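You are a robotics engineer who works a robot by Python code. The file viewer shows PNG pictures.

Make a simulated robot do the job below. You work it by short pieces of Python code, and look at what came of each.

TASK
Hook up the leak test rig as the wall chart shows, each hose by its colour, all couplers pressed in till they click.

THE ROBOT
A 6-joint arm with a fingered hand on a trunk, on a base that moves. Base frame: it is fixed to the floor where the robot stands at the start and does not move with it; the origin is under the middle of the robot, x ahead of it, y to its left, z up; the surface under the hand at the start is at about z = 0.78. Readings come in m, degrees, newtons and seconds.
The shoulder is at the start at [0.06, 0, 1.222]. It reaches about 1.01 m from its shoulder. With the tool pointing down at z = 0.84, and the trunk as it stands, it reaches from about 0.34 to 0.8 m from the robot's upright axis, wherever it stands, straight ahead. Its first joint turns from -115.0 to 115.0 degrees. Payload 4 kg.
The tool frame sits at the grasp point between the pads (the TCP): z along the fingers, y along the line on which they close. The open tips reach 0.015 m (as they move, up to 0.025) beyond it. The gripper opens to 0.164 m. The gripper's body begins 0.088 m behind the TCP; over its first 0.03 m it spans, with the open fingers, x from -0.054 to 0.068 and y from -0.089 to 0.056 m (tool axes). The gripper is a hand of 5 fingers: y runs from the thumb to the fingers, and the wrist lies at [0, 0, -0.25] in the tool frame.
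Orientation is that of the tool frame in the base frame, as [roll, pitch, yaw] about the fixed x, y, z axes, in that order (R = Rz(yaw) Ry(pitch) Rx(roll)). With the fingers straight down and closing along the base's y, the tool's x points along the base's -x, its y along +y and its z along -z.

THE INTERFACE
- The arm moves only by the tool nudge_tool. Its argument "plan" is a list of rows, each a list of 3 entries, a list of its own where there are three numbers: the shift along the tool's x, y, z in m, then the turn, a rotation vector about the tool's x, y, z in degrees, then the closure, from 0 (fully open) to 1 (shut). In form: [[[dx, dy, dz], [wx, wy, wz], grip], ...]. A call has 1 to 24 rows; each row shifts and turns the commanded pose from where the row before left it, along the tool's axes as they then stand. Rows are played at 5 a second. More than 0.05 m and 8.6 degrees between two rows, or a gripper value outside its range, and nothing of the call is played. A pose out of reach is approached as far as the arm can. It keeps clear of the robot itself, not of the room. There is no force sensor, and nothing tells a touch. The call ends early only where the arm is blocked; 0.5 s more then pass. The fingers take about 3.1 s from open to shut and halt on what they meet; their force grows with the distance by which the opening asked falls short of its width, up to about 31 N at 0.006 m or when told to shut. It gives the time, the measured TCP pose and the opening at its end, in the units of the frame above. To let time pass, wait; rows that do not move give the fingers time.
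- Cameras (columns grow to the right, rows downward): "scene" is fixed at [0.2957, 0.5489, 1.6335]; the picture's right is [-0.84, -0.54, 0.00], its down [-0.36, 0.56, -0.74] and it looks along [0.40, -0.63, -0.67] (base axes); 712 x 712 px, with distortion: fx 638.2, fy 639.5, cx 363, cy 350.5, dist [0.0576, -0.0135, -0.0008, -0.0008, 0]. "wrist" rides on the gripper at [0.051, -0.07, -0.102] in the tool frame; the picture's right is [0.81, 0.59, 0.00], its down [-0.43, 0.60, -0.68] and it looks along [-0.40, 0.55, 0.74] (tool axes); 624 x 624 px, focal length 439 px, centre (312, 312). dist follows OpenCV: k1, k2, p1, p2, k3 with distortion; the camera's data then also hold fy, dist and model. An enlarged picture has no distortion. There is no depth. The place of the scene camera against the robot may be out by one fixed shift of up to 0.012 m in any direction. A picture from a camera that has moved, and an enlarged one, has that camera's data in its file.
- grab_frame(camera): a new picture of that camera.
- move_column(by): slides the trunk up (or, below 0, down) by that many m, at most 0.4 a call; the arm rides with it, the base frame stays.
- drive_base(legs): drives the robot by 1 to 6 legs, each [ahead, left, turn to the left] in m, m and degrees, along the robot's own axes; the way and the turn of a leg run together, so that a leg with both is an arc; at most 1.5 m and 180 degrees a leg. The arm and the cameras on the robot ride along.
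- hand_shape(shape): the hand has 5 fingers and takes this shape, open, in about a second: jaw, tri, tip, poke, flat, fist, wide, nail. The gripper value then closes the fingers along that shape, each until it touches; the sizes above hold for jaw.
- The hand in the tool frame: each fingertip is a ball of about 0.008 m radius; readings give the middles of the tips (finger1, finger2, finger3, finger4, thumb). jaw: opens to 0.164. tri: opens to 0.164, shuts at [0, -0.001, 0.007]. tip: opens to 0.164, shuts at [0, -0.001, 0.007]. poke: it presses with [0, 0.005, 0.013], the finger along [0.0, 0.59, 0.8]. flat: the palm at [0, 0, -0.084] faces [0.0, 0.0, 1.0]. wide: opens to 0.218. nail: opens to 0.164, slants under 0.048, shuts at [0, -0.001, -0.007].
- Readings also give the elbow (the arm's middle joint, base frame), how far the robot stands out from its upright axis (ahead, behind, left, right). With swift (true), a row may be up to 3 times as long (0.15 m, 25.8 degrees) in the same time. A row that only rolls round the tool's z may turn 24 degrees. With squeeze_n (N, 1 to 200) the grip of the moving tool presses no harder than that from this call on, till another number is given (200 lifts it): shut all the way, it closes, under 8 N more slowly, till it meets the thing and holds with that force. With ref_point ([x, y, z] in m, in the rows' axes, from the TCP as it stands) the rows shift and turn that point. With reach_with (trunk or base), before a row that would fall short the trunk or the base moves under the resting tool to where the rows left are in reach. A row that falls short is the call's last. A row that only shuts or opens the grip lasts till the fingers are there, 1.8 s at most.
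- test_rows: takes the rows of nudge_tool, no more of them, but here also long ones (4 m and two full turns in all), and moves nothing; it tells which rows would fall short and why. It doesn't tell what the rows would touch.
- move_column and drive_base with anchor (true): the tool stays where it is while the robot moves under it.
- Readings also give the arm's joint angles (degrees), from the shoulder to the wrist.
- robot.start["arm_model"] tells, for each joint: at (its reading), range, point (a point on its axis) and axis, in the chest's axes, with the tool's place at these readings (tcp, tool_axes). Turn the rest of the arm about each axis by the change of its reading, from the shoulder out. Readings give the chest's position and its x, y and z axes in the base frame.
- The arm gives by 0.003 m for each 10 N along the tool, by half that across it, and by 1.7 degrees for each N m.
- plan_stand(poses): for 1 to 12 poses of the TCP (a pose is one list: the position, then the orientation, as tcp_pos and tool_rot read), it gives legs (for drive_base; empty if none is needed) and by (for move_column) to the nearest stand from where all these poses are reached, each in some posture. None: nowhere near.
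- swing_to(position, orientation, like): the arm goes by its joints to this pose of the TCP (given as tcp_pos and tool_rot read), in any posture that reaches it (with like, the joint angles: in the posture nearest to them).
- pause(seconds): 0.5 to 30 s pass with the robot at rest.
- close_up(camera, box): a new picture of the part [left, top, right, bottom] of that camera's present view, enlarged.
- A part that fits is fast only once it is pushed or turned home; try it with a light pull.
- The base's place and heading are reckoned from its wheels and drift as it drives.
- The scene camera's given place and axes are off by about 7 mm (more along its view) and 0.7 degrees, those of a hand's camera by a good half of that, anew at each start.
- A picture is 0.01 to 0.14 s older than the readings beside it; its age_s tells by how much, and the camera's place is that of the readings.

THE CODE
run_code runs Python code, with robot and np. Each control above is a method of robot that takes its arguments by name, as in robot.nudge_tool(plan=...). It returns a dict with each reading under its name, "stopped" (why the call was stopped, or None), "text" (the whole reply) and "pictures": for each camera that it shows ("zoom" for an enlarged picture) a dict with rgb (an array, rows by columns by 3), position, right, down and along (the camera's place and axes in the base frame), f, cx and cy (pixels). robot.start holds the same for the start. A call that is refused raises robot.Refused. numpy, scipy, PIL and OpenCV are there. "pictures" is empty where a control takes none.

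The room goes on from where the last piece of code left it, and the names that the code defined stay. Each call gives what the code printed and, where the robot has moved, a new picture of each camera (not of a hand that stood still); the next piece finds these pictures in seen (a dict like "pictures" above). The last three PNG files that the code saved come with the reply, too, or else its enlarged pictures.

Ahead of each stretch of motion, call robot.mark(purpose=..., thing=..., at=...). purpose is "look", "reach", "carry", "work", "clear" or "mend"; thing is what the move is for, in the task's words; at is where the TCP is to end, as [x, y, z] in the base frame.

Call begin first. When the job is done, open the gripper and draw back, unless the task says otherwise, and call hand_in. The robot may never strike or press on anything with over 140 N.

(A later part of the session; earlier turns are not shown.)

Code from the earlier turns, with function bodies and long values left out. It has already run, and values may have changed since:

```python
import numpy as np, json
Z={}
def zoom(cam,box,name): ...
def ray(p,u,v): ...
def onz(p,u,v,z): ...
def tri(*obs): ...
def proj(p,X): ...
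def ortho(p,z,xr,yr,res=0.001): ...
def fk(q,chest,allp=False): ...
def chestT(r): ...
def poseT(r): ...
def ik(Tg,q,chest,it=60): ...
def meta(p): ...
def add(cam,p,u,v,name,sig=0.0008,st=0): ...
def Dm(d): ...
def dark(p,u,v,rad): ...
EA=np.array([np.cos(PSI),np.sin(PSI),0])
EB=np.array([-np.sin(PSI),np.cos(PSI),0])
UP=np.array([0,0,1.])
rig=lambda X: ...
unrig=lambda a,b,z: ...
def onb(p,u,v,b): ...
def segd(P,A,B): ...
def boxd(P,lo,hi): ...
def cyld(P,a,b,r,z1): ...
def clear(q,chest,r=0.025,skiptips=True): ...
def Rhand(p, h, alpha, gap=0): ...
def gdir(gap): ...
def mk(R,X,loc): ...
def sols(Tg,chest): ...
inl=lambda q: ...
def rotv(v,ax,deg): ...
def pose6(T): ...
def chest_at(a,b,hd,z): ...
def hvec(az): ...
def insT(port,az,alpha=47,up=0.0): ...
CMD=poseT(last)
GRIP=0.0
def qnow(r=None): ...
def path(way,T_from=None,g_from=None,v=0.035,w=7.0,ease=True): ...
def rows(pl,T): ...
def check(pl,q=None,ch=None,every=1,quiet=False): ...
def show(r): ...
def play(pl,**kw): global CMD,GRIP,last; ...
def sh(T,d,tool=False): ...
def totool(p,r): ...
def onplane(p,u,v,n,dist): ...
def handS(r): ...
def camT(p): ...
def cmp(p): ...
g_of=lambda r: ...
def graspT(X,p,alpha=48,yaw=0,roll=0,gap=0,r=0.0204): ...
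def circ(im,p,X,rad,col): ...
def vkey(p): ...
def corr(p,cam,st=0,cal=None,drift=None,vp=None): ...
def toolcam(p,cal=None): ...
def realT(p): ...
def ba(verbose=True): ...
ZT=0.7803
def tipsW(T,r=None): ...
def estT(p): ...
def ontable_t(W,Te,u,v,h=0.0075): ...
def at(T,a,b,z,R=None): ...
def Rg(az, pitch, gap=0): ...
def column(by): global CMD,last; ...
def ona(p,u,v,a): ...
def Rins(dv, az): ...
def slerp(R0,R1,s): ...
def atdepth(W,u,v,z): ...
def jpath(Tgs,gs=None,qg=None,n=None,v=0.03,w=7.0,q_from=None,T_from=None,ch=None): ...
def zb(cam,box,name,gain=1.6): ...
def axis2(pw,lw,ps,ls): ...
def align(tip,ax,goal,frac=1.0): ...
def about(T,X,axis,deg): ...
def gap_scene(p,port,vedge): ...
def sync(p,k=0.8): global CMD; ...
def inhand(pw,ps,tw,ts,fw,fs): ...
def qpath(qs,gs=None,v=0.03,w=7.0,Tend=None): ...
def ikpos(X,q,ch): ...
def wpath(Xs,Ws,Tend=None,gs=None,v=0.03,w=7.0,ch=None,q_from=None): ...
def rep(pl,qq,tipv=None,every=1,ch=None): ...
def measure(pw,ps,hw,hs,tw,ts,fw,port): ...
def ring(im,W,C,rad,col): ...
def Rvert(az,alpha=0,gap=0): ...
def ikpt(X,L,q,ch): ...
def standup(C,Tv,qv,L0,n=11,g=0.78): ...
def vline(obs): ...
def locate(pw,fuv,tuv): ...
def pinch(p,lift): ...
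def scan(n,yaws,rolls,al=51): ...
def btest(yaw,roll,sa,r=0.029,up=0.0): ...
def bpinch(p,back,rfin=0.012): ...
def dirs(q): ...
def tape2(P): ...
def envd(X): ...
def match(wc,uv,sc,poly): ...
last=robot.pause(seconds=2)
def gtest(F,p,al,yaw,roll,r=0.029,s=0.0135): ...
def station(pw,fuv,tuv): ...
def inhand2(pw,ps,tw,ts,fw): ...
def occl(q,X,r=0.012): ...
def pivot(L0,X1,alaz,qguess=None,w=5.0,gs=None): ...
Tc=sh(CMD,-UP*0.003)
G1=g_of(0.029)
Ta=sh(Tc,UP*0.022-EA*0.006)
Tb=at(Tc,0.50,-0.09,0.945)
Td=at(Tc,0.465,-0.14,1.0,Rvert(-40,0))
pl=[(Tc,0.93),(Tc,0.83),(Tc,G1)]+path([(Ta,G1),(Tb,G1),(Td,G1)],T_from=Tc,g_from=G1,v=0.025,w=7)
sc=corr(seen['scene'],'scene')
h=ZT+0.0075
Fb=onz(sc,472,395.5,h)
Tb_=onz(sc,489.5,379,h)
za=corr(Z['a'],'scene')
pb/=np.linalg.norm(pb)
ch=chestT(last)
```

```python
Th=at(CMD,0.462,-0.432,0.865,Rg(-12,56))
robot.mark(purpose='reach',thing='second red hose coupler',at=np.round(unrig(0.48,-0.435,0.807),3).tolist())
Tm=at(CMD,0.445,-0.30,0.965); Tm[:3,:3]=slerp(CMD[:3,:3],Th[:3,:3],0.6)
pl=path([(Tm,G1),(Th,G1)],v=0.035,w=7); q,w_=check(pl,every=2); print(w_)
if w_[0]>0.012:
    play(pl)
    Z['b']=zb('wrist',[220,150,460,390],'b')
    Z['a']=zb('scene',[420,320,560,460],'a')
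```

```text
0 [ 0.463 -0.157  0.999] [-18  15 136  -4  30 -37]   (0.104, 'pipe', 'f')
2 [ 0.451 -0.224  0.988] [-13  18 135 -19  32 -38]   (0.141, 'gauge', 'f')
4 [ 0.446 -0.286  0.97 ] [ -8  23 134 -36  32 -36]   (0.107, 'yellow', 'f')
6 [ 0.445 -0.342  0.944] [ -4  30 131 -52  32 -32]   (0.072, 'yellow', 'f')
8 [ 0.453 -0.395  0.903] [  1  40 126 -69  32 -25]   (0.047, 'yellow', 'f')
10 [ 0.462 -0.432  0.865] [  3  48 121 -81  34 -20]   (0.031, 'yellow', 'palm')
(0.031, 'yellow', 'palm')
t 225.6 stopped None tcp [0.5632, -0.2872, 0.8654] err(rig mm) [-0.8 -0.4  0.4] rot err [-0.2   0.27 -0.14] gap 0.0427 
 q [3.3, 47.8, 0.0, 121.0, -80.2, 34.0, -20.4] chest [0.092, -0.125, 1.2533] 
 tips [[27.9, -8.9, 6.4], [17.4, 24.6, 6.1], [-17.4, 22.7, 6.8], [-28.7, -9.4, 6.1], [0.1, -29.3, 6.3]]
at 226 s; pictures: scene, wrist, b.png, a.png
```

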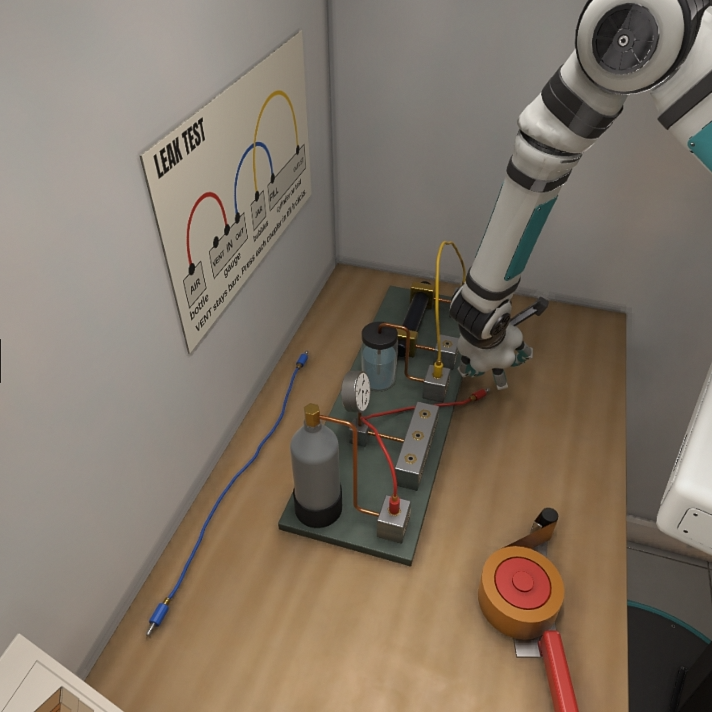

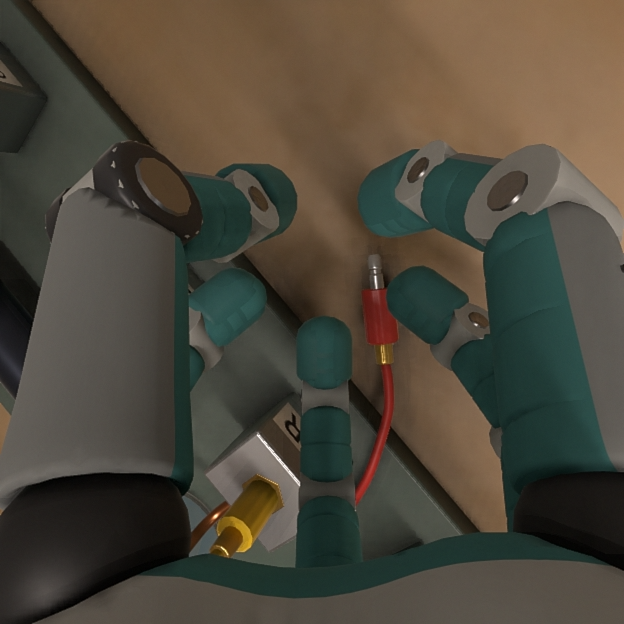

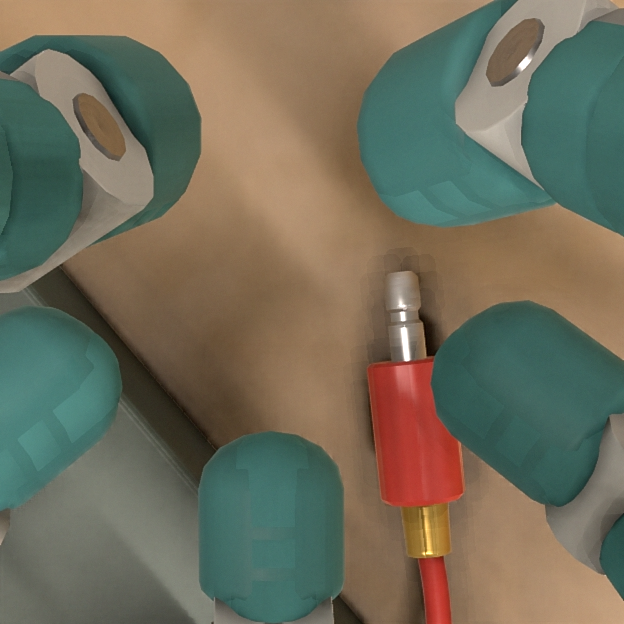

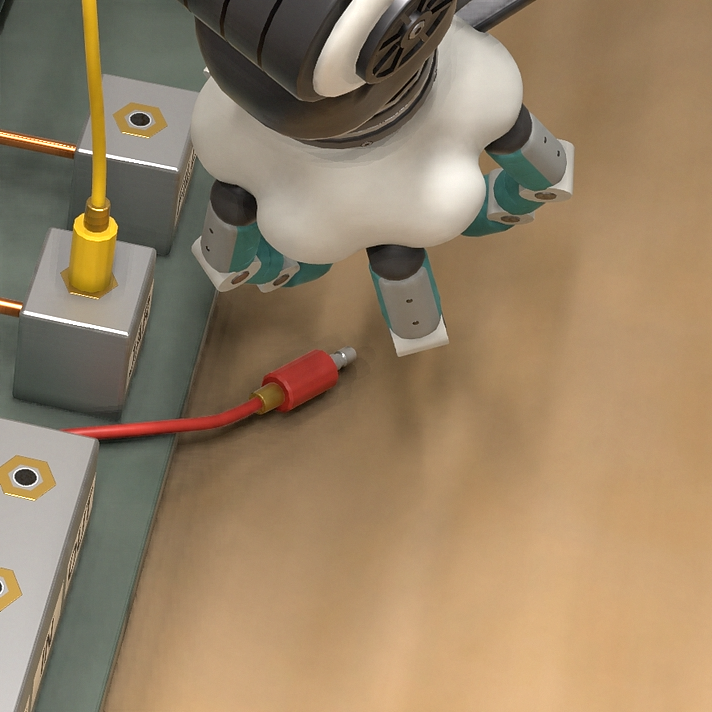

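```python
F,p=locate(Z['b'],(429,555),(401,273))
za=corr(Z['a'],'scene'); zw=corr(Z['b'],'wrist')
for a_,b_ in [((259,403),(429,555)),((353,353),(401,273))]:
    X,e=tri((za,*a_),(zw,*b_)); print(np.round(rig(X),4),e)
azp=np.degrees(np.arctan2(p@EA,-p@EB)); print('az',azp)
def gt2(F,p,al,yaw,roll,r=0.029,s=0.0135,up=0,verbose=True):
    X=F+p*s; X[2]=ZT+0.0072+up+0.588*r*np.sin(np.radians(abs(roll))); Tg=graspT(X,p,al,yaw,roll,0,r)
    q,e=ik(Tg,qnow(),ch,100)
    T=fk(q,ch);H=handS(r);Xs=H[:,:3]@T[:3,:3].T+T[:3,3];D=envd(Xs)
    d={k:(float(round((D[k]-H[:,3]).min(),4)),int((D[k]-H[:,3]).argmin())) for k in ('blocks','board','yellow')}
    if verbose: print(al,yaw,roll,np.round(q),inl(q),d,'tips z',np.round(Xs[[4,8],2]-ZT,4))
    return Tg,d
for al,yaw,roll in [(51,0,0),(51,20,0),(51,35,0),(51,20,10),(51,20,-10),(60,30,0),(65,35,0),(55,35,-10)]: gt2(F,p,al,yaw,roll)
print('moved out')
for da,db,rot in [(-0.03,0,0),(-0.04,0,0),(-0.04,0,-10),(-0.03,-0.02,10),(-0.025,-0.03,15),(-0.05,0,-10)]:
    print(da,db,rot); gt2(F+EA*da+EB*db,rotv(p,UP,rot),51,0,0)
```

```text
in tool [-0.022   0.0831  0.0368] [-0.0005  0.0421  0.0644] len 0.05385401216718098
[ 0.4934 -0.389   0.7878] [-0.5818 -0.8133  0.    ]
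[ 0.4904 -0.3898  0.7956] [0.0005, 0.0005]
[ 0.4619 -0.4321  0.7889] [0.0003, 0.0003]
az -35.577447006276294
51 0 0 [ -1.  63. 102. -55.  46. -20.] True {'blocks': (-0.011, 10), 'board': (-0.0089, 9), 'yellow': (-0.009, 20)} tips z [0.0066 0.0066]
51 20 0 [ -2.  61. 111. -77.  40. -14.] True {'blocks': (-0.0043, 10), 'board': (-0.0062, 9), 'yellow': (0.0078, 20)} tips z [0.0066 0.0066]
51 35 0 [ -2.  59. 117. -99.  38.  -6.] True {'blocks': (-0.004, 14), 'board': (-0.0018, 9), 'yellow': (0.0076, 14)} tips z [0.0066 0.0066]
51 20 10 [ -3.  59. 117. -95.  40.  10.] True {'blocks': (0.0001, 10), 'board': (-0.0028, 9), 'yellow': (0.0244, 20)} tips z [0.0066 0.0125]
51 20 -10 [ -2.  62. 104. -62.  45. -35.] True {'blocks': (-0.0076, 20), 'board': (-0.0072, 9), 'yellow': (-0.0084, 20)} tips z [0.0125 0.0066]
60 30 0 [  3.  57. 116. -90.  29. -16.] True {'blocks': (-0.0003, 14), 'board': (-0.0033, 9), 'yellow': (0.012, 20)} tips z [0.0065 0.0065]
65 35 0 [  6.  55. 117. -94.  23. -19.] True {'blocks': (-0.0003, 14), 'board': (-0.0015, 9), 'yellow': (0.0132, 20)} tips z [0.0065 0.0065]
55 35 -10 [ -1.  59. 111. -77.  37. -34.] True {'blocks': (-0.011, 14), 'board': (-0.003, 9), 'yellow': (0.0001, 15)} tips z [0.0125 0.0066]
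moved out
-0.03 0 0
51 0 0 [ -0.  61. 107. -59.  44. -16.] True {'blocks': (0.0119, 20), 'board': (0.0035, 10), 'yellow': (0.0183, 20)} tips z [0.0066 0.0066]
-0.04 0 0
51 0 0 [  0.  61. 109. -60.  43. -14.] True {'blocks': (0.0201, 20), 'board': (0.0105, 10), 'yellow': (0.0278, 20)} tips z [0.0066 0.0066]
-0.04 0 -10
51 0 0 [  1.  62. 105. -50.  46. -16.] True {'blocks': (0.0162, 20), 'board': (0.0099, 10), 'yellow': (0.0223, 20)} tips z [0.0066 0.0066]
-0.03 -0.02 10
51 0 0 [  2.  61. 110. -71.  41. -14.] True {'blocks': (0.0161, 20), 'board': (0.0048, 10), 'yellow': (0.0198, 20)} tips z [0.0066 0.0066]
-0.025 -0.03 15
51 0 0 [  3.  61. 111. -77.  40. -14.] True {'blocks': (0.0135, 14), 'board': (0.0029, 10), 'yellow': (0.0171, 20)} tips z [0.0066 0.0066]
-0.05 0 -10
51 0 0 [  2.  62. 107. -51.  45. -15.] True {'blocks': (0.0246, 20), 'board': (0.0186, 10), 'yellow': (0.032, 20)} tips z [0.0066 0.0066]
at 226 s; pictures: none, as the robot has not moved
```

```python
F3=tri((za,259,403),(zw,429,555))[0]; P3=tri((za,353,353),(zw,401,273))[0]; p3=(P3-F3)/np.linalg.norm(P3-F3)
def gT3(X,p3,al,yaw,roll,r):
    pp=rotv(p3,UP,yaw); h=UP-(UP@pp)*pp; h/=np.linalg.norm(h); h=rotv(h,pp,roll)
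    return mk(Rhand(pp,h,al,0),X,gdir(0)*0.809*r+[0,0,0.0062])
def gt3(X,p3,al,yaw,roll,r=0.029):
    Tg=gT3(X,p3,al,yaw,roll,r); q,e=ik(Tg,qnow(),ch,100)
    T=fk(q,ch);H=handS(r);Xs=H[:,:3]@T[:3,:3].T+T[:3,3];D=envd(Xs)
    d={k:(float(round((D[k]-H[:,3]).min(),4)),int((D[k]-H[:,3]).argmin())) for k in ('blocks','board','yellow')}
    print(al,yaw,roll,np.round(q),inl(q),d,'z',np.round(Xs[[4,8,5,0],2]-ZT,4)); return Tg
X=F3+p3*0.0135
for al in (51,):
  for yaw in (0,10,20):
    for roll in (10,20,30): gt3(X,p3,al,yaw,roll)
Tg=gT3(X,p3,51,10,20,0.029); H=handS(0.029); print(np.round([rig(x) for x in (H[:,:3]@Tg[:3,:3].T+Tg[:3,3])[8:16]],4))
```

```text
51 0 10 [  1.  57. 113. -73.  34.   1.] True {'blocks': (-0.0052, 10), 'board': (0.0024, 9), 'yellow': (0.0137, 20)} z [0.01   0.0158 0.0197 0.0248]
51 0 20 [ -1.  58. 117. -91.  36.  27.] True {'blocks': (-0.0004, 10), 'board': (0.0068, 9), 'yellow': (0.0192, 10)} z [0.0071 0.0187 0.0152 0.0193]
51 0 30 [  -3.   60.  121. -105.   42.   49.] True {'blocks': (0.005, 10), 'board': (0.0112, 9), 'yellow': (0.0231, 10)} z [0.0045 0.0214 0.0107 0.0135]
51 10 10 [  1.  57. 116. -86.  32.   5.] True {'blocks': (-0.0009, 10), 'board': (0.0028, 9), 'yellow': (0.0203, 20)} z [0.01   0.0158 0.0197 0.0248]
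51 10 20 [   0.   57.  121. -107.   36.   32.] True {'blocks': (0.0043, 10), 'board': (0.0074, 9), 'yellow': (0.0254, 10)} z [0.0071 0.0187 0.0152 0.0193]
51 10 30 [  -1.   59.  124. -121.   43.   53.] True {'blocks': (0.01, 10), 'board': (0.0118, 9), 'yellow': (0.0297, 10)} z [0.0045 0.0214 0.0107 0.0135]
51 20 10 [   2.   56.  120. -102.   32.   10.] True {'blocks': (0.0047, 10), 'board': (0.0039, 9), 'yellow': (0.0266, 20)} z [0.01   0.0158 0.0197 0.0248]
51 20 20 [   2.   57.  124. -122.   37.   36.] True {'blocks': (0.0101, 10), 'board': (0.0085, 9), 'yellow': (0.0329, 10)} z [0.0071 0.0187 0.0152 0.0193]
51 20 30 [   2.   59.  127. -135.   46.   56.] True {'blocks': (0.0161, 10), 'board': (0.013, 9), 'yellow': (0.0373, 10)} z [0.0045 0.0214 0.0107 0.0135]
[[ 0.4973 -0.4086  0.799 ]
 [ 0.5094 -0.3926  0.8125]
 [ 0.5227 -0.3708  0.8329]
 [ 0.5079 -0.3529  0.8664]
 [ 0.4886 -0.4353  0.8183]
 [ 0.4966 -0.4319  0.8409]
 [ 0.5054 -0.424   0.8714]
 [ 0.495  -0.3925  0.895 ]]
at 226 s; pictures: none, as the robot has not moved
```

```python
X=F3+p3*0.0145; Tg=gT3(X,p3,51,11,20,0.029)
pp=rotv(p3,UP,11); hh=UP-(UP@pp)*pp; hh/=np.linalg.norm(hh); hh=rotv(hh,pp,20)
Th=sh(Tg,hh*0.014)
pl=path([(Th,G1)],v=0.02,w=6)
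def check2(pl):
    q=qnow(); out=[]
    for T,g in pl:
        q,e=ik(T,q,ch,50); H=handS(0.09-0.082*g); Xs=H[:,:3]@T[:3,:3].T+T[:3,3]; D=envd(Xs)
        out.append([round(float((D[k]-H[:,3]).min()),4) for k in ('blocks','board','yellow','table')]+[bool(inl(q))])
    print(out)
check2(pl); play(pl)
Z['b']=zb('wrist',[220,150,460,390],'b')
Z['a']=zb('scene',[430,345,530,445],'a')
```

```text
[[0.0281, 0.0491, 0.0313, 0.0529, True], [0.0228, 0.0423, 0.0314, 0.0435, True], [0.0181, 0.036, 0.0297, 0.0343, True], [0.0142, 0.0301, 0.0284, 0.0253, True], [0.0114, 0.0244, 0.0275, 0.0164, True], [0.0105, 0.0214, 0.0275, 0.0121, True]]
t 227.3 stopped None tcp [0.5605, -0.2678, 0.8225] err(rig mm) [-0.6  1.1 -0.7] rot err [ 0.13 -0.27  0.09] gap 0.0427 
 q [0.6, 54.6, 0.0, 124.0, -108.8, 36.2, 33.2] chest [0.0918, -0.1248, 1.2533] 
 tips [[27.9, -8.9, 6.4], [17.4, 24.6, 6.1], [-17.4, 22.7, 6.8], [-28.7, -9.4, 6.1], [0.1, -29.3, 6.3]]
at 227 s; pictures: scene, wrist, b.png, a.png
```

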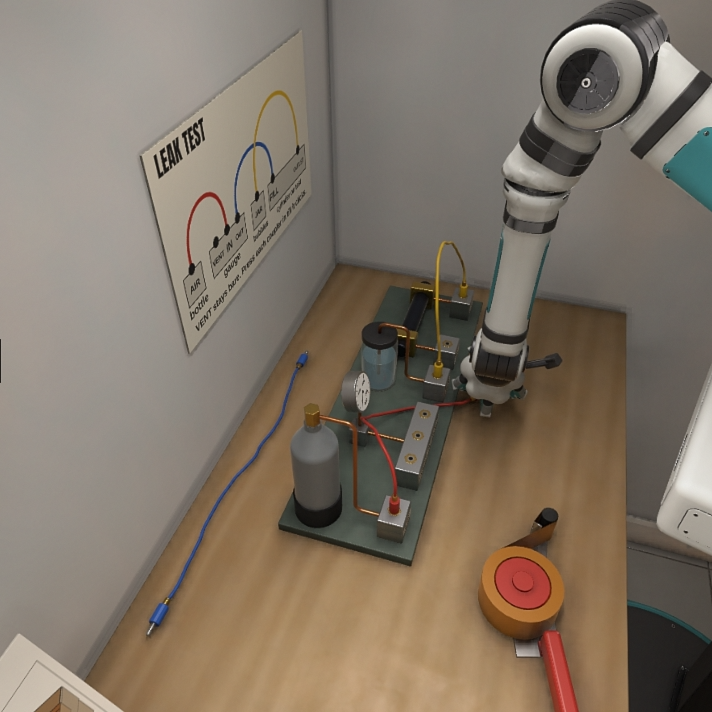

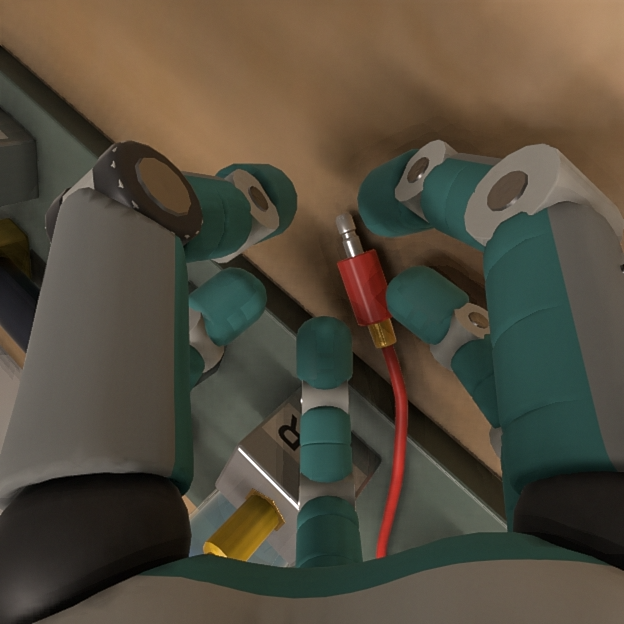

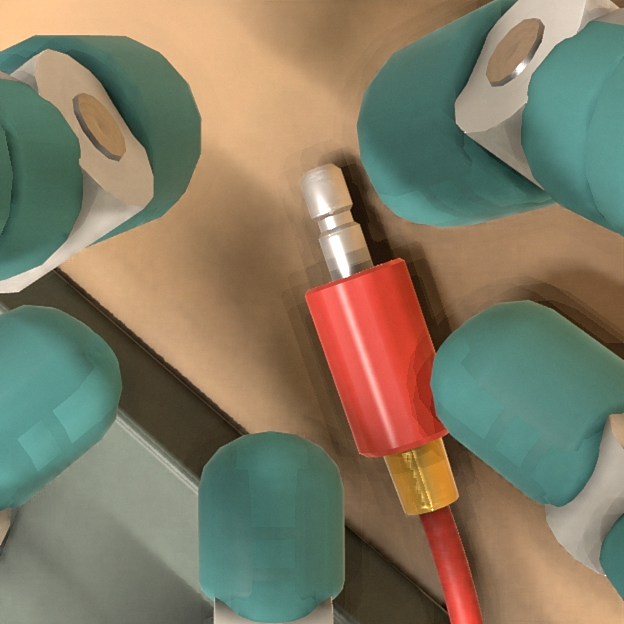

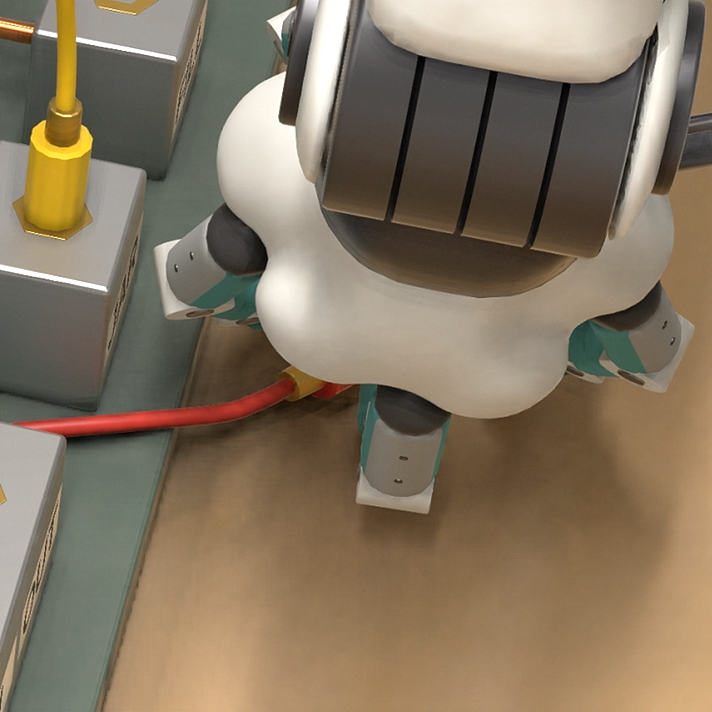

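```python
za2=corr(Z['a'],'scene'); zw2=corr(Z['b'],'wrist'); cmp(Z['b'])
F4,e=tri((za2,289,385),(zw2,433,507)); print(rig(F4),e,rig(F3))
P4,e=tri((za,353,353),(zw2,320,168)); print(rig(P4),e,rig(P3),np.linalg.norm(P4-F4))
Ti=np.linalg.inv(realT(Z['b'])); Ft=Ti[:3,:3]@F4+Ti[:3,3]; Pt=Ti[:3,:3]@P4+Ti[:3,3]; print(Ft,Pt)
d=(Pt-Ft)/np.linalg.norm(Pt-Ft); Xt=Ft+d*0.0145; tp=np.array(last['fingertips']); m=(tp[1]+tp[2])/2
mv=CMD[:3,:3]@(Xt-m); print('move',rig(mv),'planned',rig(-hh*0.014),'d',d)
```

```text
cam-derived err (rig mm) [-0.9  1.5 -0.9] [ 0.17 -0.39  0.06]  fk err [-0.9  0.3 -0.9]
[ 0.4898 -0.3889  0.7957] [0.0008, 0.0008] [ 0.4904 -0.3898  0.7956]
[ 0.4611 -0.4314  0.7888] [0.0007, 0.0007] [ 0.4619 -0.4321  0.7889] 0.05171444846285829
[-0.0033  0.0433  0.0083] [0.0062 0.0019 0.0379]
move [ 0.0052 -0.0007 -0.0119] planned [ 0.0051 -0.0003 -0.013 ] d [ 0.184  -0.7997  0.5715]
at 227 s; pictures: none, as the robot has not moved
```

```python
Tl=sh(CMD,mv-hh*0.001)
pl=path([(Tl,G1)],v=0.008); check2(pl); play(pl)
Z['b']=zb('wrist',[220,150,460,390],'b')
Z['a']=zb('scene',[430,345,530,445],'a')
```

```text
[[0.009, 0.018, 0.0266, 0.0089, True], [0.0063, 0.0111, 0.0257, 0.0025, True], [0.0049, 0.0076, 0.0256, -0.0007, True]]
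t 228.5 stopped None tcp [0.5668, -0.2676, 0.8101] err(rig mm) [-0.1  0.3 -0.3] rot err [ 0.26 -0.13  0.12] gap 0.0425 
 q [0.5, 56.9, 0.0, 121.9, -108.9, 36.2, 33.3] chest [0.0917, -0.1248, 1.2533] 
 tips [[27.9, -8.9, 6.4], [16.8, 22.7, 6.3], [-17.4, 22.7, 6.8], [-28.7, -9.4, 6.1], [0.1, -29.3, 6.3]]
at 229 s; pictures: scene, wrist, b.png, a.png
```

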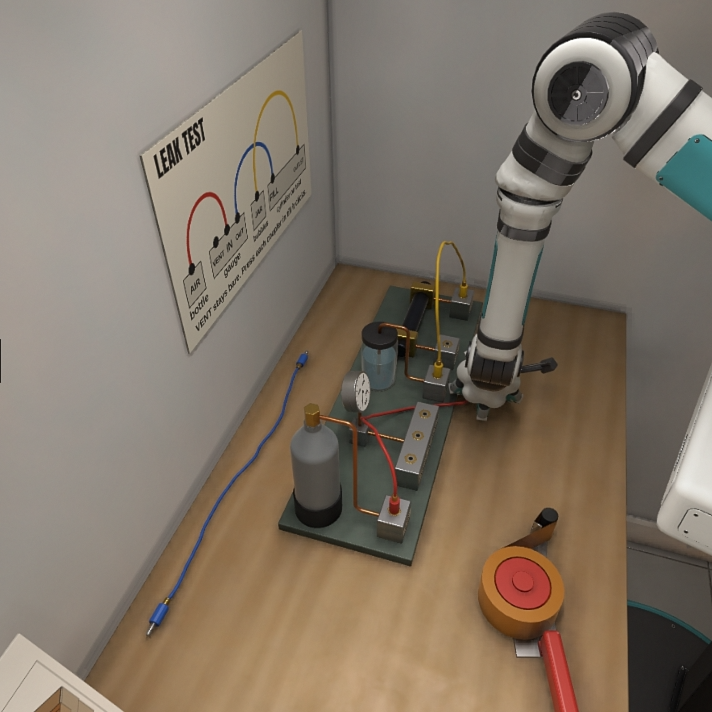

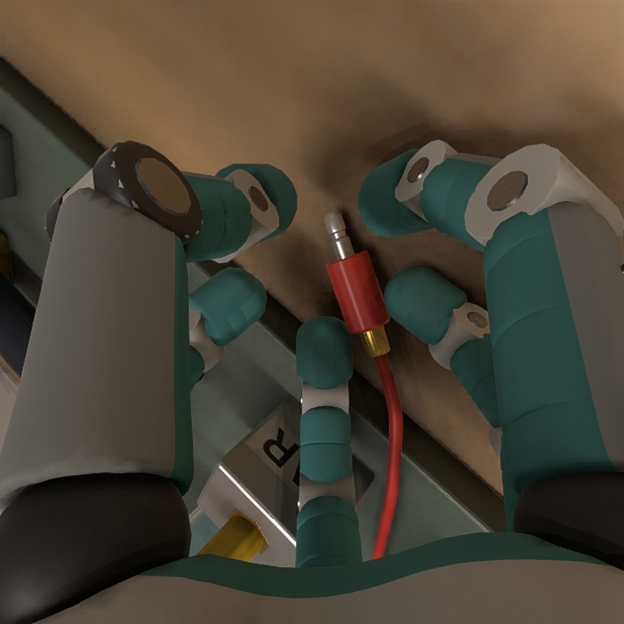

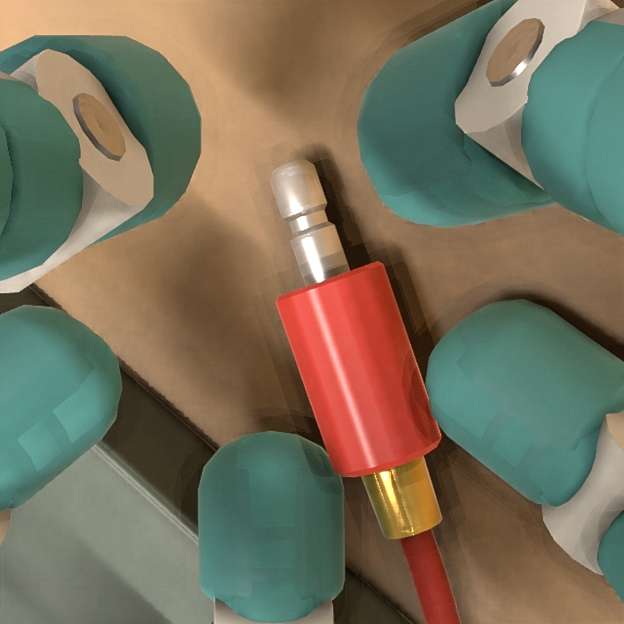

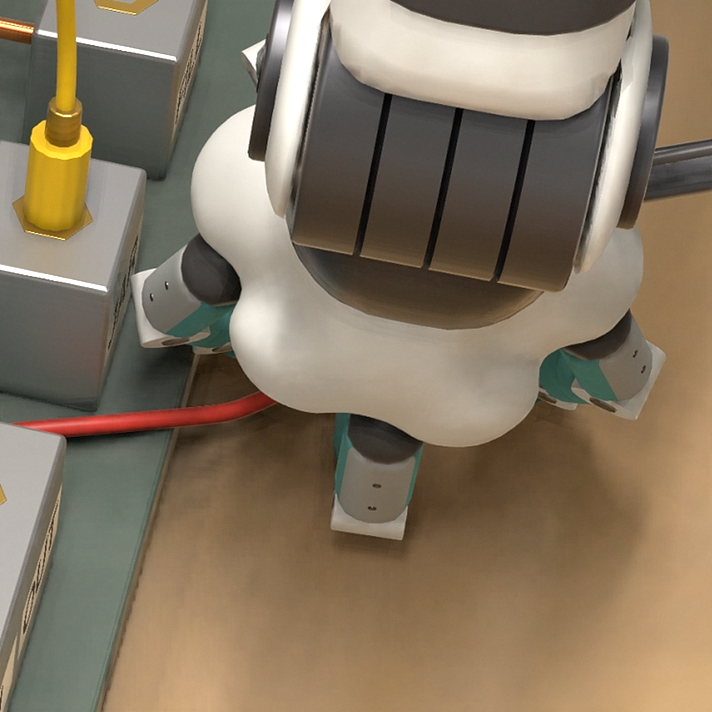

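```python
sd=np.cross(pp,UP); sd/=np.linalg.norm(sd); sd*=-np.sign(sd@EA); print(rig(sd))
T0_=CMD.copy(); g=g_of(0.012)
prof=[(0.0004,0.0,0.0015,0.029),(0.0012,0.0005,0.003,0.0245),(0.0026,0.002,0.004,0.0205),(0.0030,0.0025,0.0045,0.0165),(0.001,0.0025,0.005,0.012)]
pl=[(sh(T0_,-hh*dn-pp*bk+sd*s_),g_of(r)) for dn,bk,s_,r in prof]
play(pl,squeeze_n=8)
pl=path([(sh(CMD,UP*0.02+sd*0.003),g)],v=0.008); play(pl)
Z['b']=zb('wrist',[240,170,420,350],'b')
Z['a']=zb('scene',[430,345,530,445],'a')
```

```text
[-0.9206  0.3905  0.    ]
t 230.6 stopped None tcp [0.5635, -0.2656, 0.8082] err(rig mm) [ 0.6 -1.1 -1.6] rot err [ 0.23 -0.18  0.04] gap 0.0198 
 q [0.2, 57.1, 0.0, 122.4, -109.4, 36.4, 34.4] chest [0.0918, -0.1248, 1.2533] 
 tips [[8.8, -2.4, 2.1], [13.8, 13.1, 5.5], [-10.4, 7.7, 3.2], [-11.0, -5.5, 3.4], [-0.3, -10.3, 3.4]]
t 232.0 stopped None tcp [0.5595, -0.2654, 0.8286] err(rig mm) [-0.4 -0.9 -1.2] rot err [ 0.23 -0.18  0.04] gap 0.0196 
 q [0.1, 53.5, 0.0, 124.9, -108.0, 36.0, 32.6] chest [0.0918, -0.1248, 1.2533] 
 tips [[8.8, -2.4, 2.1], [13.1, 13.5, 4.9], [-8.8, 8.3, 3.7], [-11.0, -5.5, 3.4], [-0.3, -10.3, 3.4]]
at 233 s; pictures: scene, wrist, b.png, a.png
```

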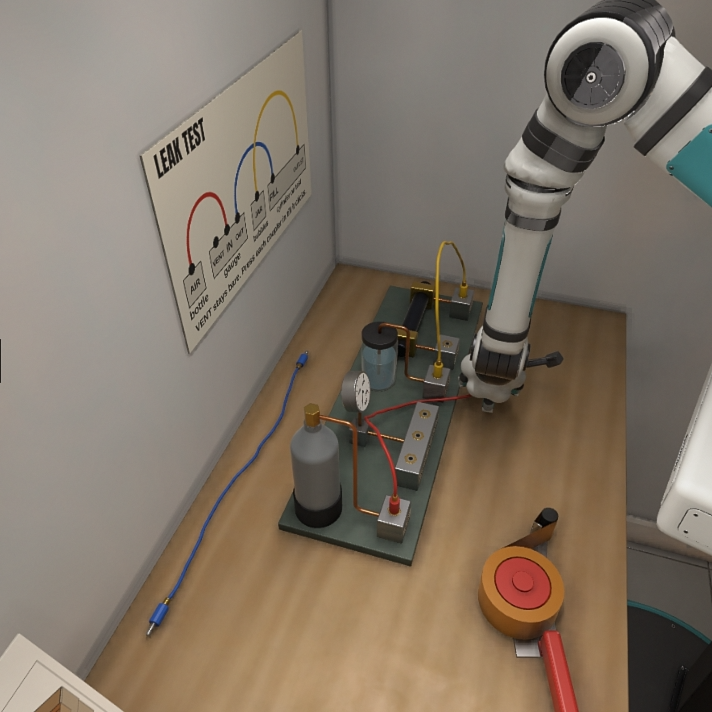

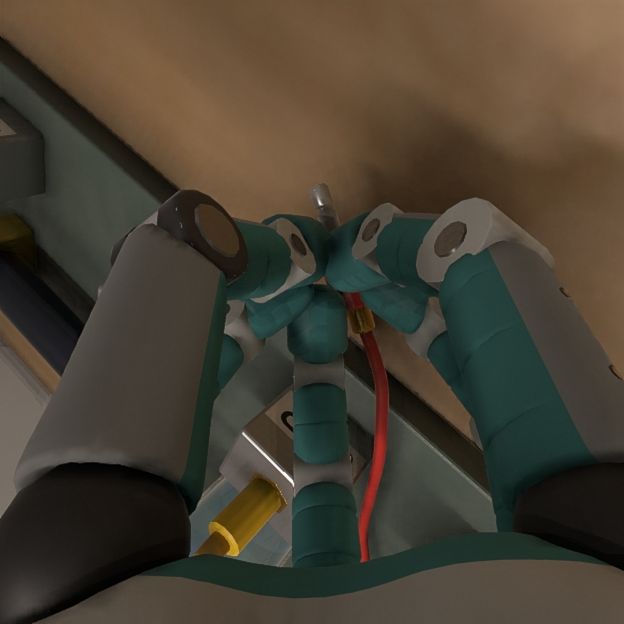

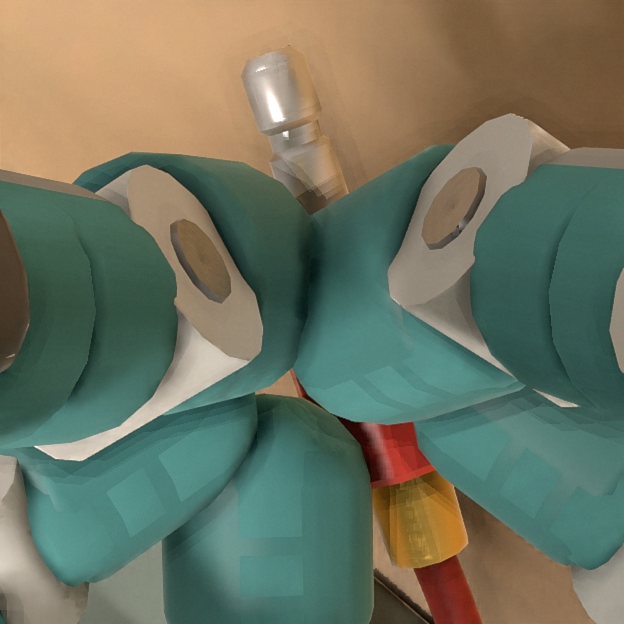

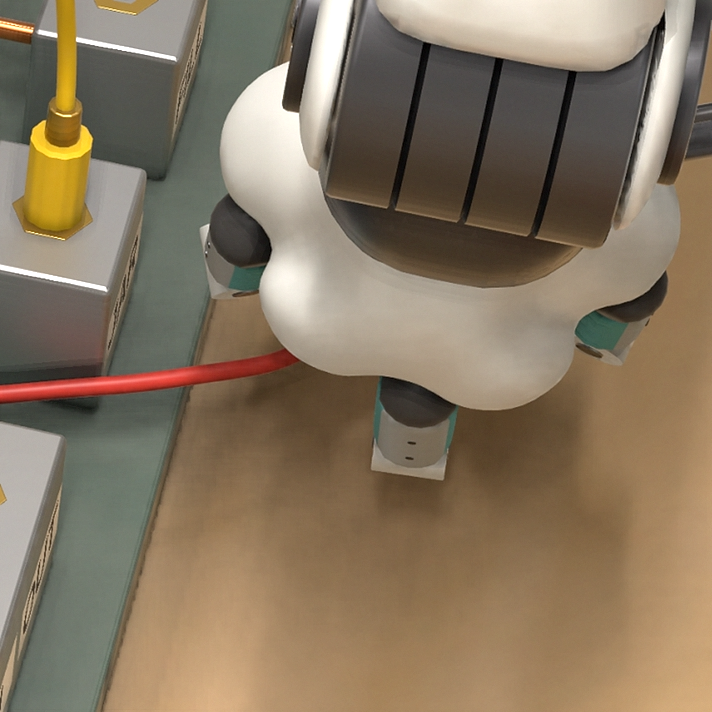

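```python
robot.mark(purpose='mend',thing='second red hose coupler (lopsided pinch)',at=np.round(unrig(0.44,-0.425,0.807),3).tolist())
pn=rotv(-EB,UP,-32); X=unrig(0.443,-0.405,ZT+0.009); Tg=graspT(X,pn,51,0,0,0,0.029)
Tm=sh(Tg,UP*0.008); 
pl=path([(Tm,GRIP)],v=0.012,w=4)+[(sh(Tg,UP*0.002),GRIP),(Tg,g_of(0.018)),(Tg,g_of(0.024)),(Tg,G1)]
check2(pl); play(pl)
Z['b']=zb('wrist',[220,150,460,390],'b')
Z['a']=zb('scene',[440,345,540,445],'a')
```

```text
[[0.0161, 0.036, 0.0327, 0.0277, True], [0.018, 0.0364, 0.0345, 0.0257, True], [0.0207, 0.0335, 0.0371, 0.0237, True], [0.0238, 0.0296, 0.0376, 0.0217, True], [0.027, 0.0262, 0.0354, 0.0198, True], [0.0305, 0.0238, 0.0334, 0.018, True], [0.0298, 0.0231, 0.0324, 0.017, True], [0.0264, 0.0192, 0.032, 0.011, True], [0.0253, 0.0169, 0.0319, 0.006, True], [0.0253, 0.0157, 0.0319, 0.0029, True], [0.0253, 0.0147, 0.0319, 0.0004, True]]
t 236.2 stopped None tcp [0.5335, -0.2808, 0.8089] err(rig mm) [-0.9 -0.8  0. ] rot err [ 0.   -0.06  0.09] gap 0.0403 
 q [0.6, 59.9, 0.0, 111.4, -65.4, 41.9, -12.2] chest [0.092, -0.1249, 1.2533] 
 tips [[27.5, -8.6, 6.6], [16.4, 24.2, 7.2], [-16.7, 23.1, 6.4], [-26.8, -8.6, 6.3], [0.5, -29.6, 7.0]]
at 236 s; pictures: scene, wrist, b.png, a.png
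```

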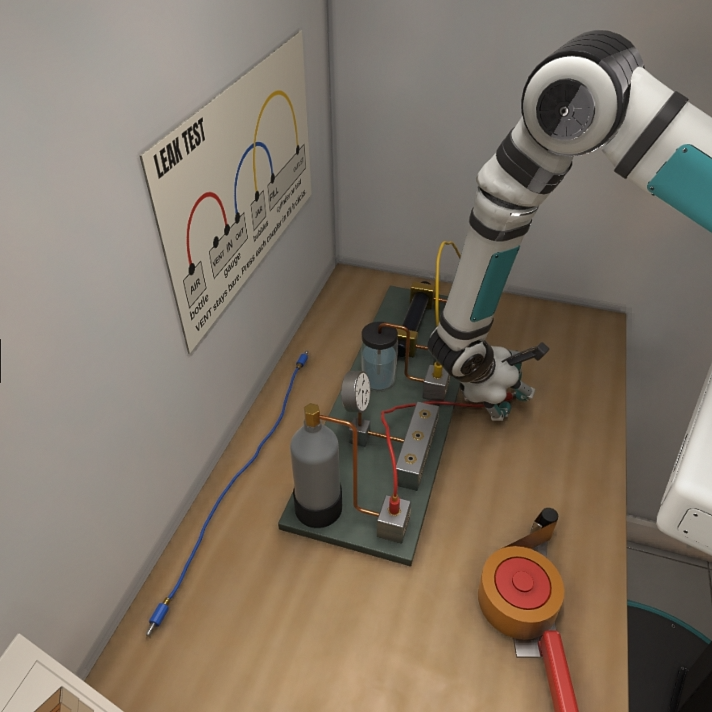

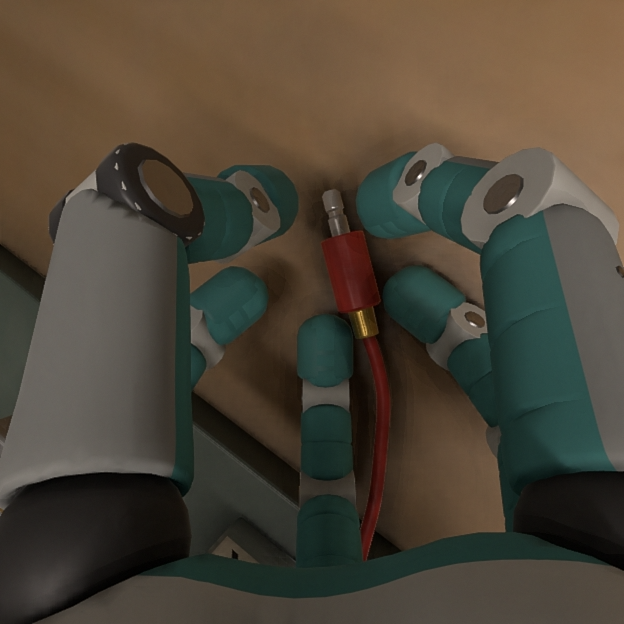

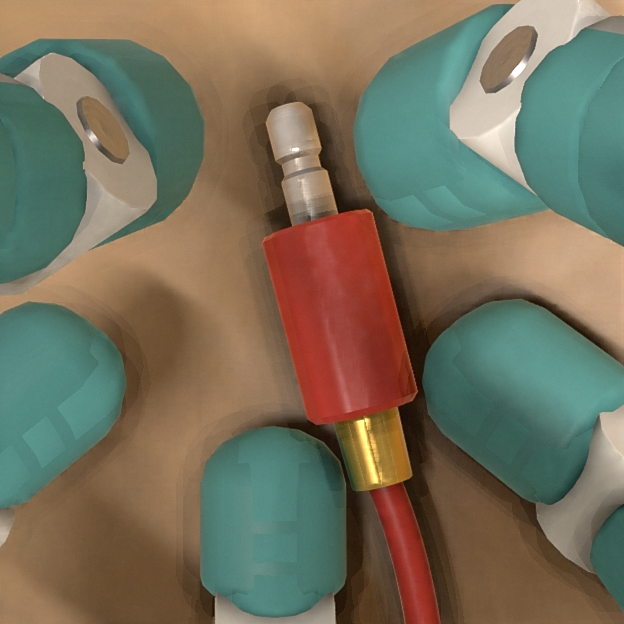

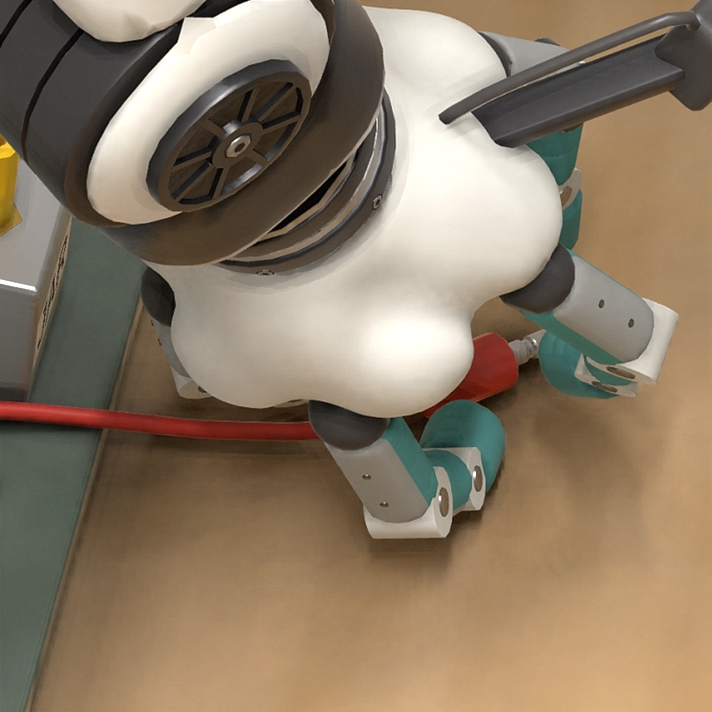

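```python
za2=corr(Z['a'],'scene'); zw2=corr(Z['b'],'wrist'); cmp(Z['b'])
for s_,w_ in [((508,357),(317,228)),((528,346),(302,165))]:
    X,e=tri((za2,*s_),(zw2,*w_)); print(np.round(rig(X),4),e)
s=station(Z['b'],(384,482),(289,106))
# range from the sleeve's width
Wt=toolcam(Z['b'])
def bywidth(W,l,r,dia):
    o,d1=ray(W,*l); _,d2=ray(W,*r); ang=np.arccos(d1@d2); d=(d1+d2)/np.linalg.norm(d1+d2); return o+d*dia/2/np.sin(ang/2)
Te=estT(Z['b'])
for l,r in [((263.5,241),(373,215)),((306,416),(416,392))]:
    Xt=bywidth(Wt,l,r,0.015); print(Xt,rig(Te[:3,:3]@Xt+Te[:3,3]))
print(tipsW(Te))
```

```text
cam-derived err (rig mm) [-1.7 -0.8 -0.6] [-0.03 -0.26 -0.02]  fk err [-1.4 -0.4 -0.5]
[ 0.4208 -0.4247  0.7934] [0.0006, 0.0006]
[ 0.4156 -0.4309  0.7925] [0.0001, 0.0001]
F [-0.003   0.0295  0.0027] P [ 0.0096 -0.0099  0.0346] len 0.0522 s 0.0076 side 0.0029 below axis -0.0005
[0.0055 0.0024 0.024 ] [ 0.4224 -0.4263  0.7884]
[-0.0002  0.0198  0.008 ] [ 0.4397 -0.4092  0.7898]
[[ 0.405  -0.4125  0.8087]
 [ 0.4277 -0.3971  0.7876]
 [ 0.4556 -0.4149  0.789 ]
 [ 0.4511 -0.4411  0.8091]
 [ 0.4191 -0.4409  0.8217]]
at 236 s; pictures: none, as the robot has not moved
```

```python
F,p=locate(Z['b'],(384,482),(289,106))
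X=F+p*0.0128; X[2]=ZT+0.0072; Tg=graspT(X,p,51,0,0,0,0.029)
Tm=Tg.copy(); Tm[:3,:3]=slerp(CMD[:3,:3],Tg[:3,:3],0.6); Lm=np.array([0,0.0235,0.0062]); Xm=0.4*(CMD[:3,:3]@Lm+CMD[:3,3])+0.6*X+UP*0.002; Tm=mk(Tm[:3,:3],Xm,Lm)
pl=path([(Tm,G1),(Tg,G1)],v=0.006,w=5); check2(pl); play(pl)
Z['b']=zb('wrist',[220,150,460,390],'b')
```

```text
in tool [-0.0031  0.0296  0.0028] [ 0.0095 -0.0098  0.0348] len 0.052269174275896974
[ 0.4484 -0.4012  0.7878] [-0.7182 -0.6958  0.    ]
[[0.0254, 0.0154, 0.0312, 0.0008, True], [0.0237, 0.0151, 0.0283, 0.0012, True], [0.0214, 0.0144, 0.0251, 0.0001, True], [0.0198, 0.0136, 0.0205, -0.0014, True]]
t 237.4 stopped None tcp [0.5297, -0.2846, 0.8078] err(rig mm) [ 0.8 -0.5  0.7] rot err [ 0.1  -0.06  0.08] gap 0.0407 
 q [2.9, 61.5, 0.0, 105.7, -51.3, 45.9, -15.6] chest [0.0919, -0.1248, 1.2534] 
 tips [[27.5, -8.6, 6.6], [17.4, 22.4, 5.8], [-16.7, 22.5, 6.0], [-26.8, -8.6, 6.3], [0.5, -29.6, 7.0]]
at 238 s; pictures: scene, wrist, b.png
```

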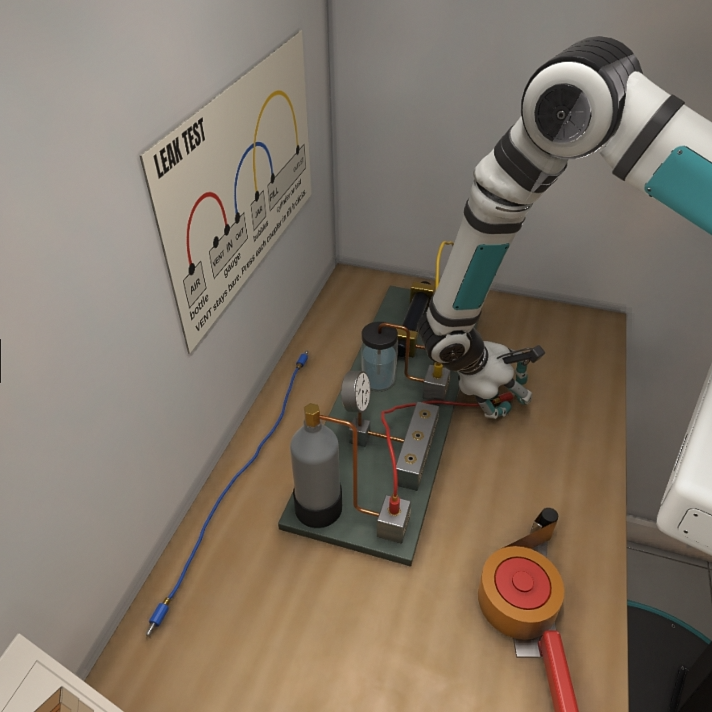

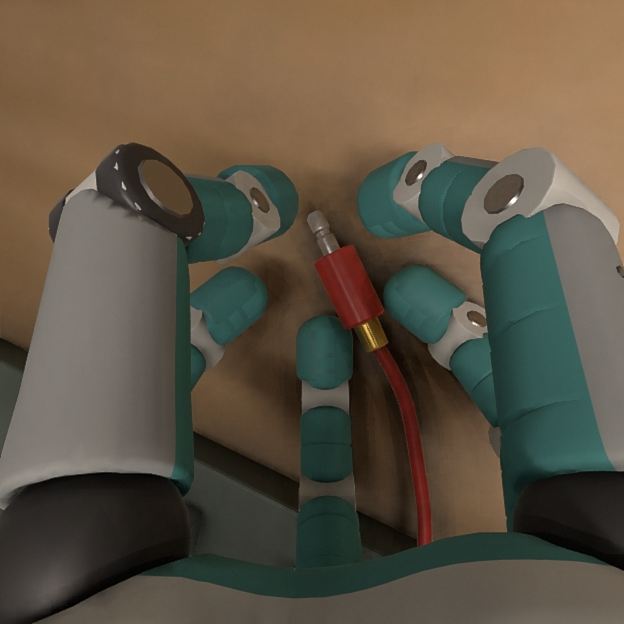

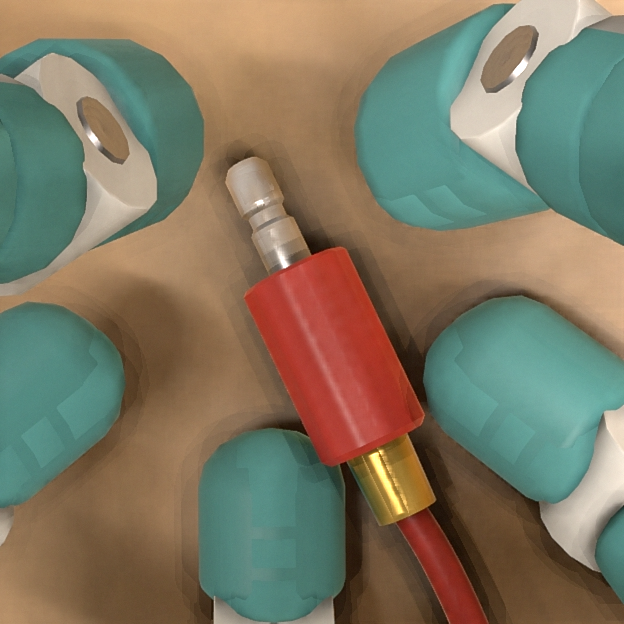

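```python
s=station(Z['b'],(408,508),(241,163))
CMD0=CMD.copy()
T0_=sh(CMD,[-0.0007,0,0],True); g=g_of(0.012); back=-0.001
play([(sh(T0_,-UP*0.0006-p*back),GRIP),(sh(T0_,-UP*0.0018-p*(back+0.001)),g_of(0.0245)),(sh(T0_,-UP*0.0034-p*(back+0.0025)),g_of(0.0205)),(sh(T0_,-UP*0.0036-p*(back+0.003)),g_of(0.0165)),(sh(T0_,-UP*0.001-p*(back+0.003)),g)],squeeze_n=8)
pl=path([(sh(CMD,UP*0.02),g)],v=0.008); play(pl)
Z['b']=zb('wrist',[240,170,420,350],'b')
Z['a']=zb('scene',[460,355,540,435],'a')
```

```text
F [-0.0014  0.0324 -0.0009] P [ 0.0003 -0.008   0.0319] len 0.052 s 0.012 side 0.0017 below axis -0.001
t 244.4 stopped None tcp [0.5287, -0.2837, 0.8067] err(rig mm) [-1.8 -0.2  0.6] rot err [ 0.1  -0.12  0.01] gap 0.0326 
 q [2.7, 61.8, 0.0, 105.5, -51.4, 46.0, -15.5] chest [0.0921, -0.1249, 1.2533] 
 tips [[13.1, -4.2, 0.9], [14.3, 12.7, 3.3], [-13.1, 13.1, 2.5], [-14.0, -4.3, 1.9], [0.4, -17.1, 2.9]]
t 245.5 stopped None tcp [0.5287, -0.283, 0.8252] err(rig mm) [-1.6  0.4 -0.9] rot err [ 0.1  -0.12  0.01] gap 0.0325 
 q [2.7, 58.8, 0.0, 107.4, -50.6, 46.7, -16.7] chest [0.092, -0.1249, 1.2533] 
 tips [[11.4, -3.6, 1.1], [14.3, 12.7, 3.3], [-13.1, 13.1, 2.5], [-14.0, -4.3, 1.9], [0.4, -17.1, 2.9]]
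at 246 s; pictures: scene, wrist, b.png, a.png
```

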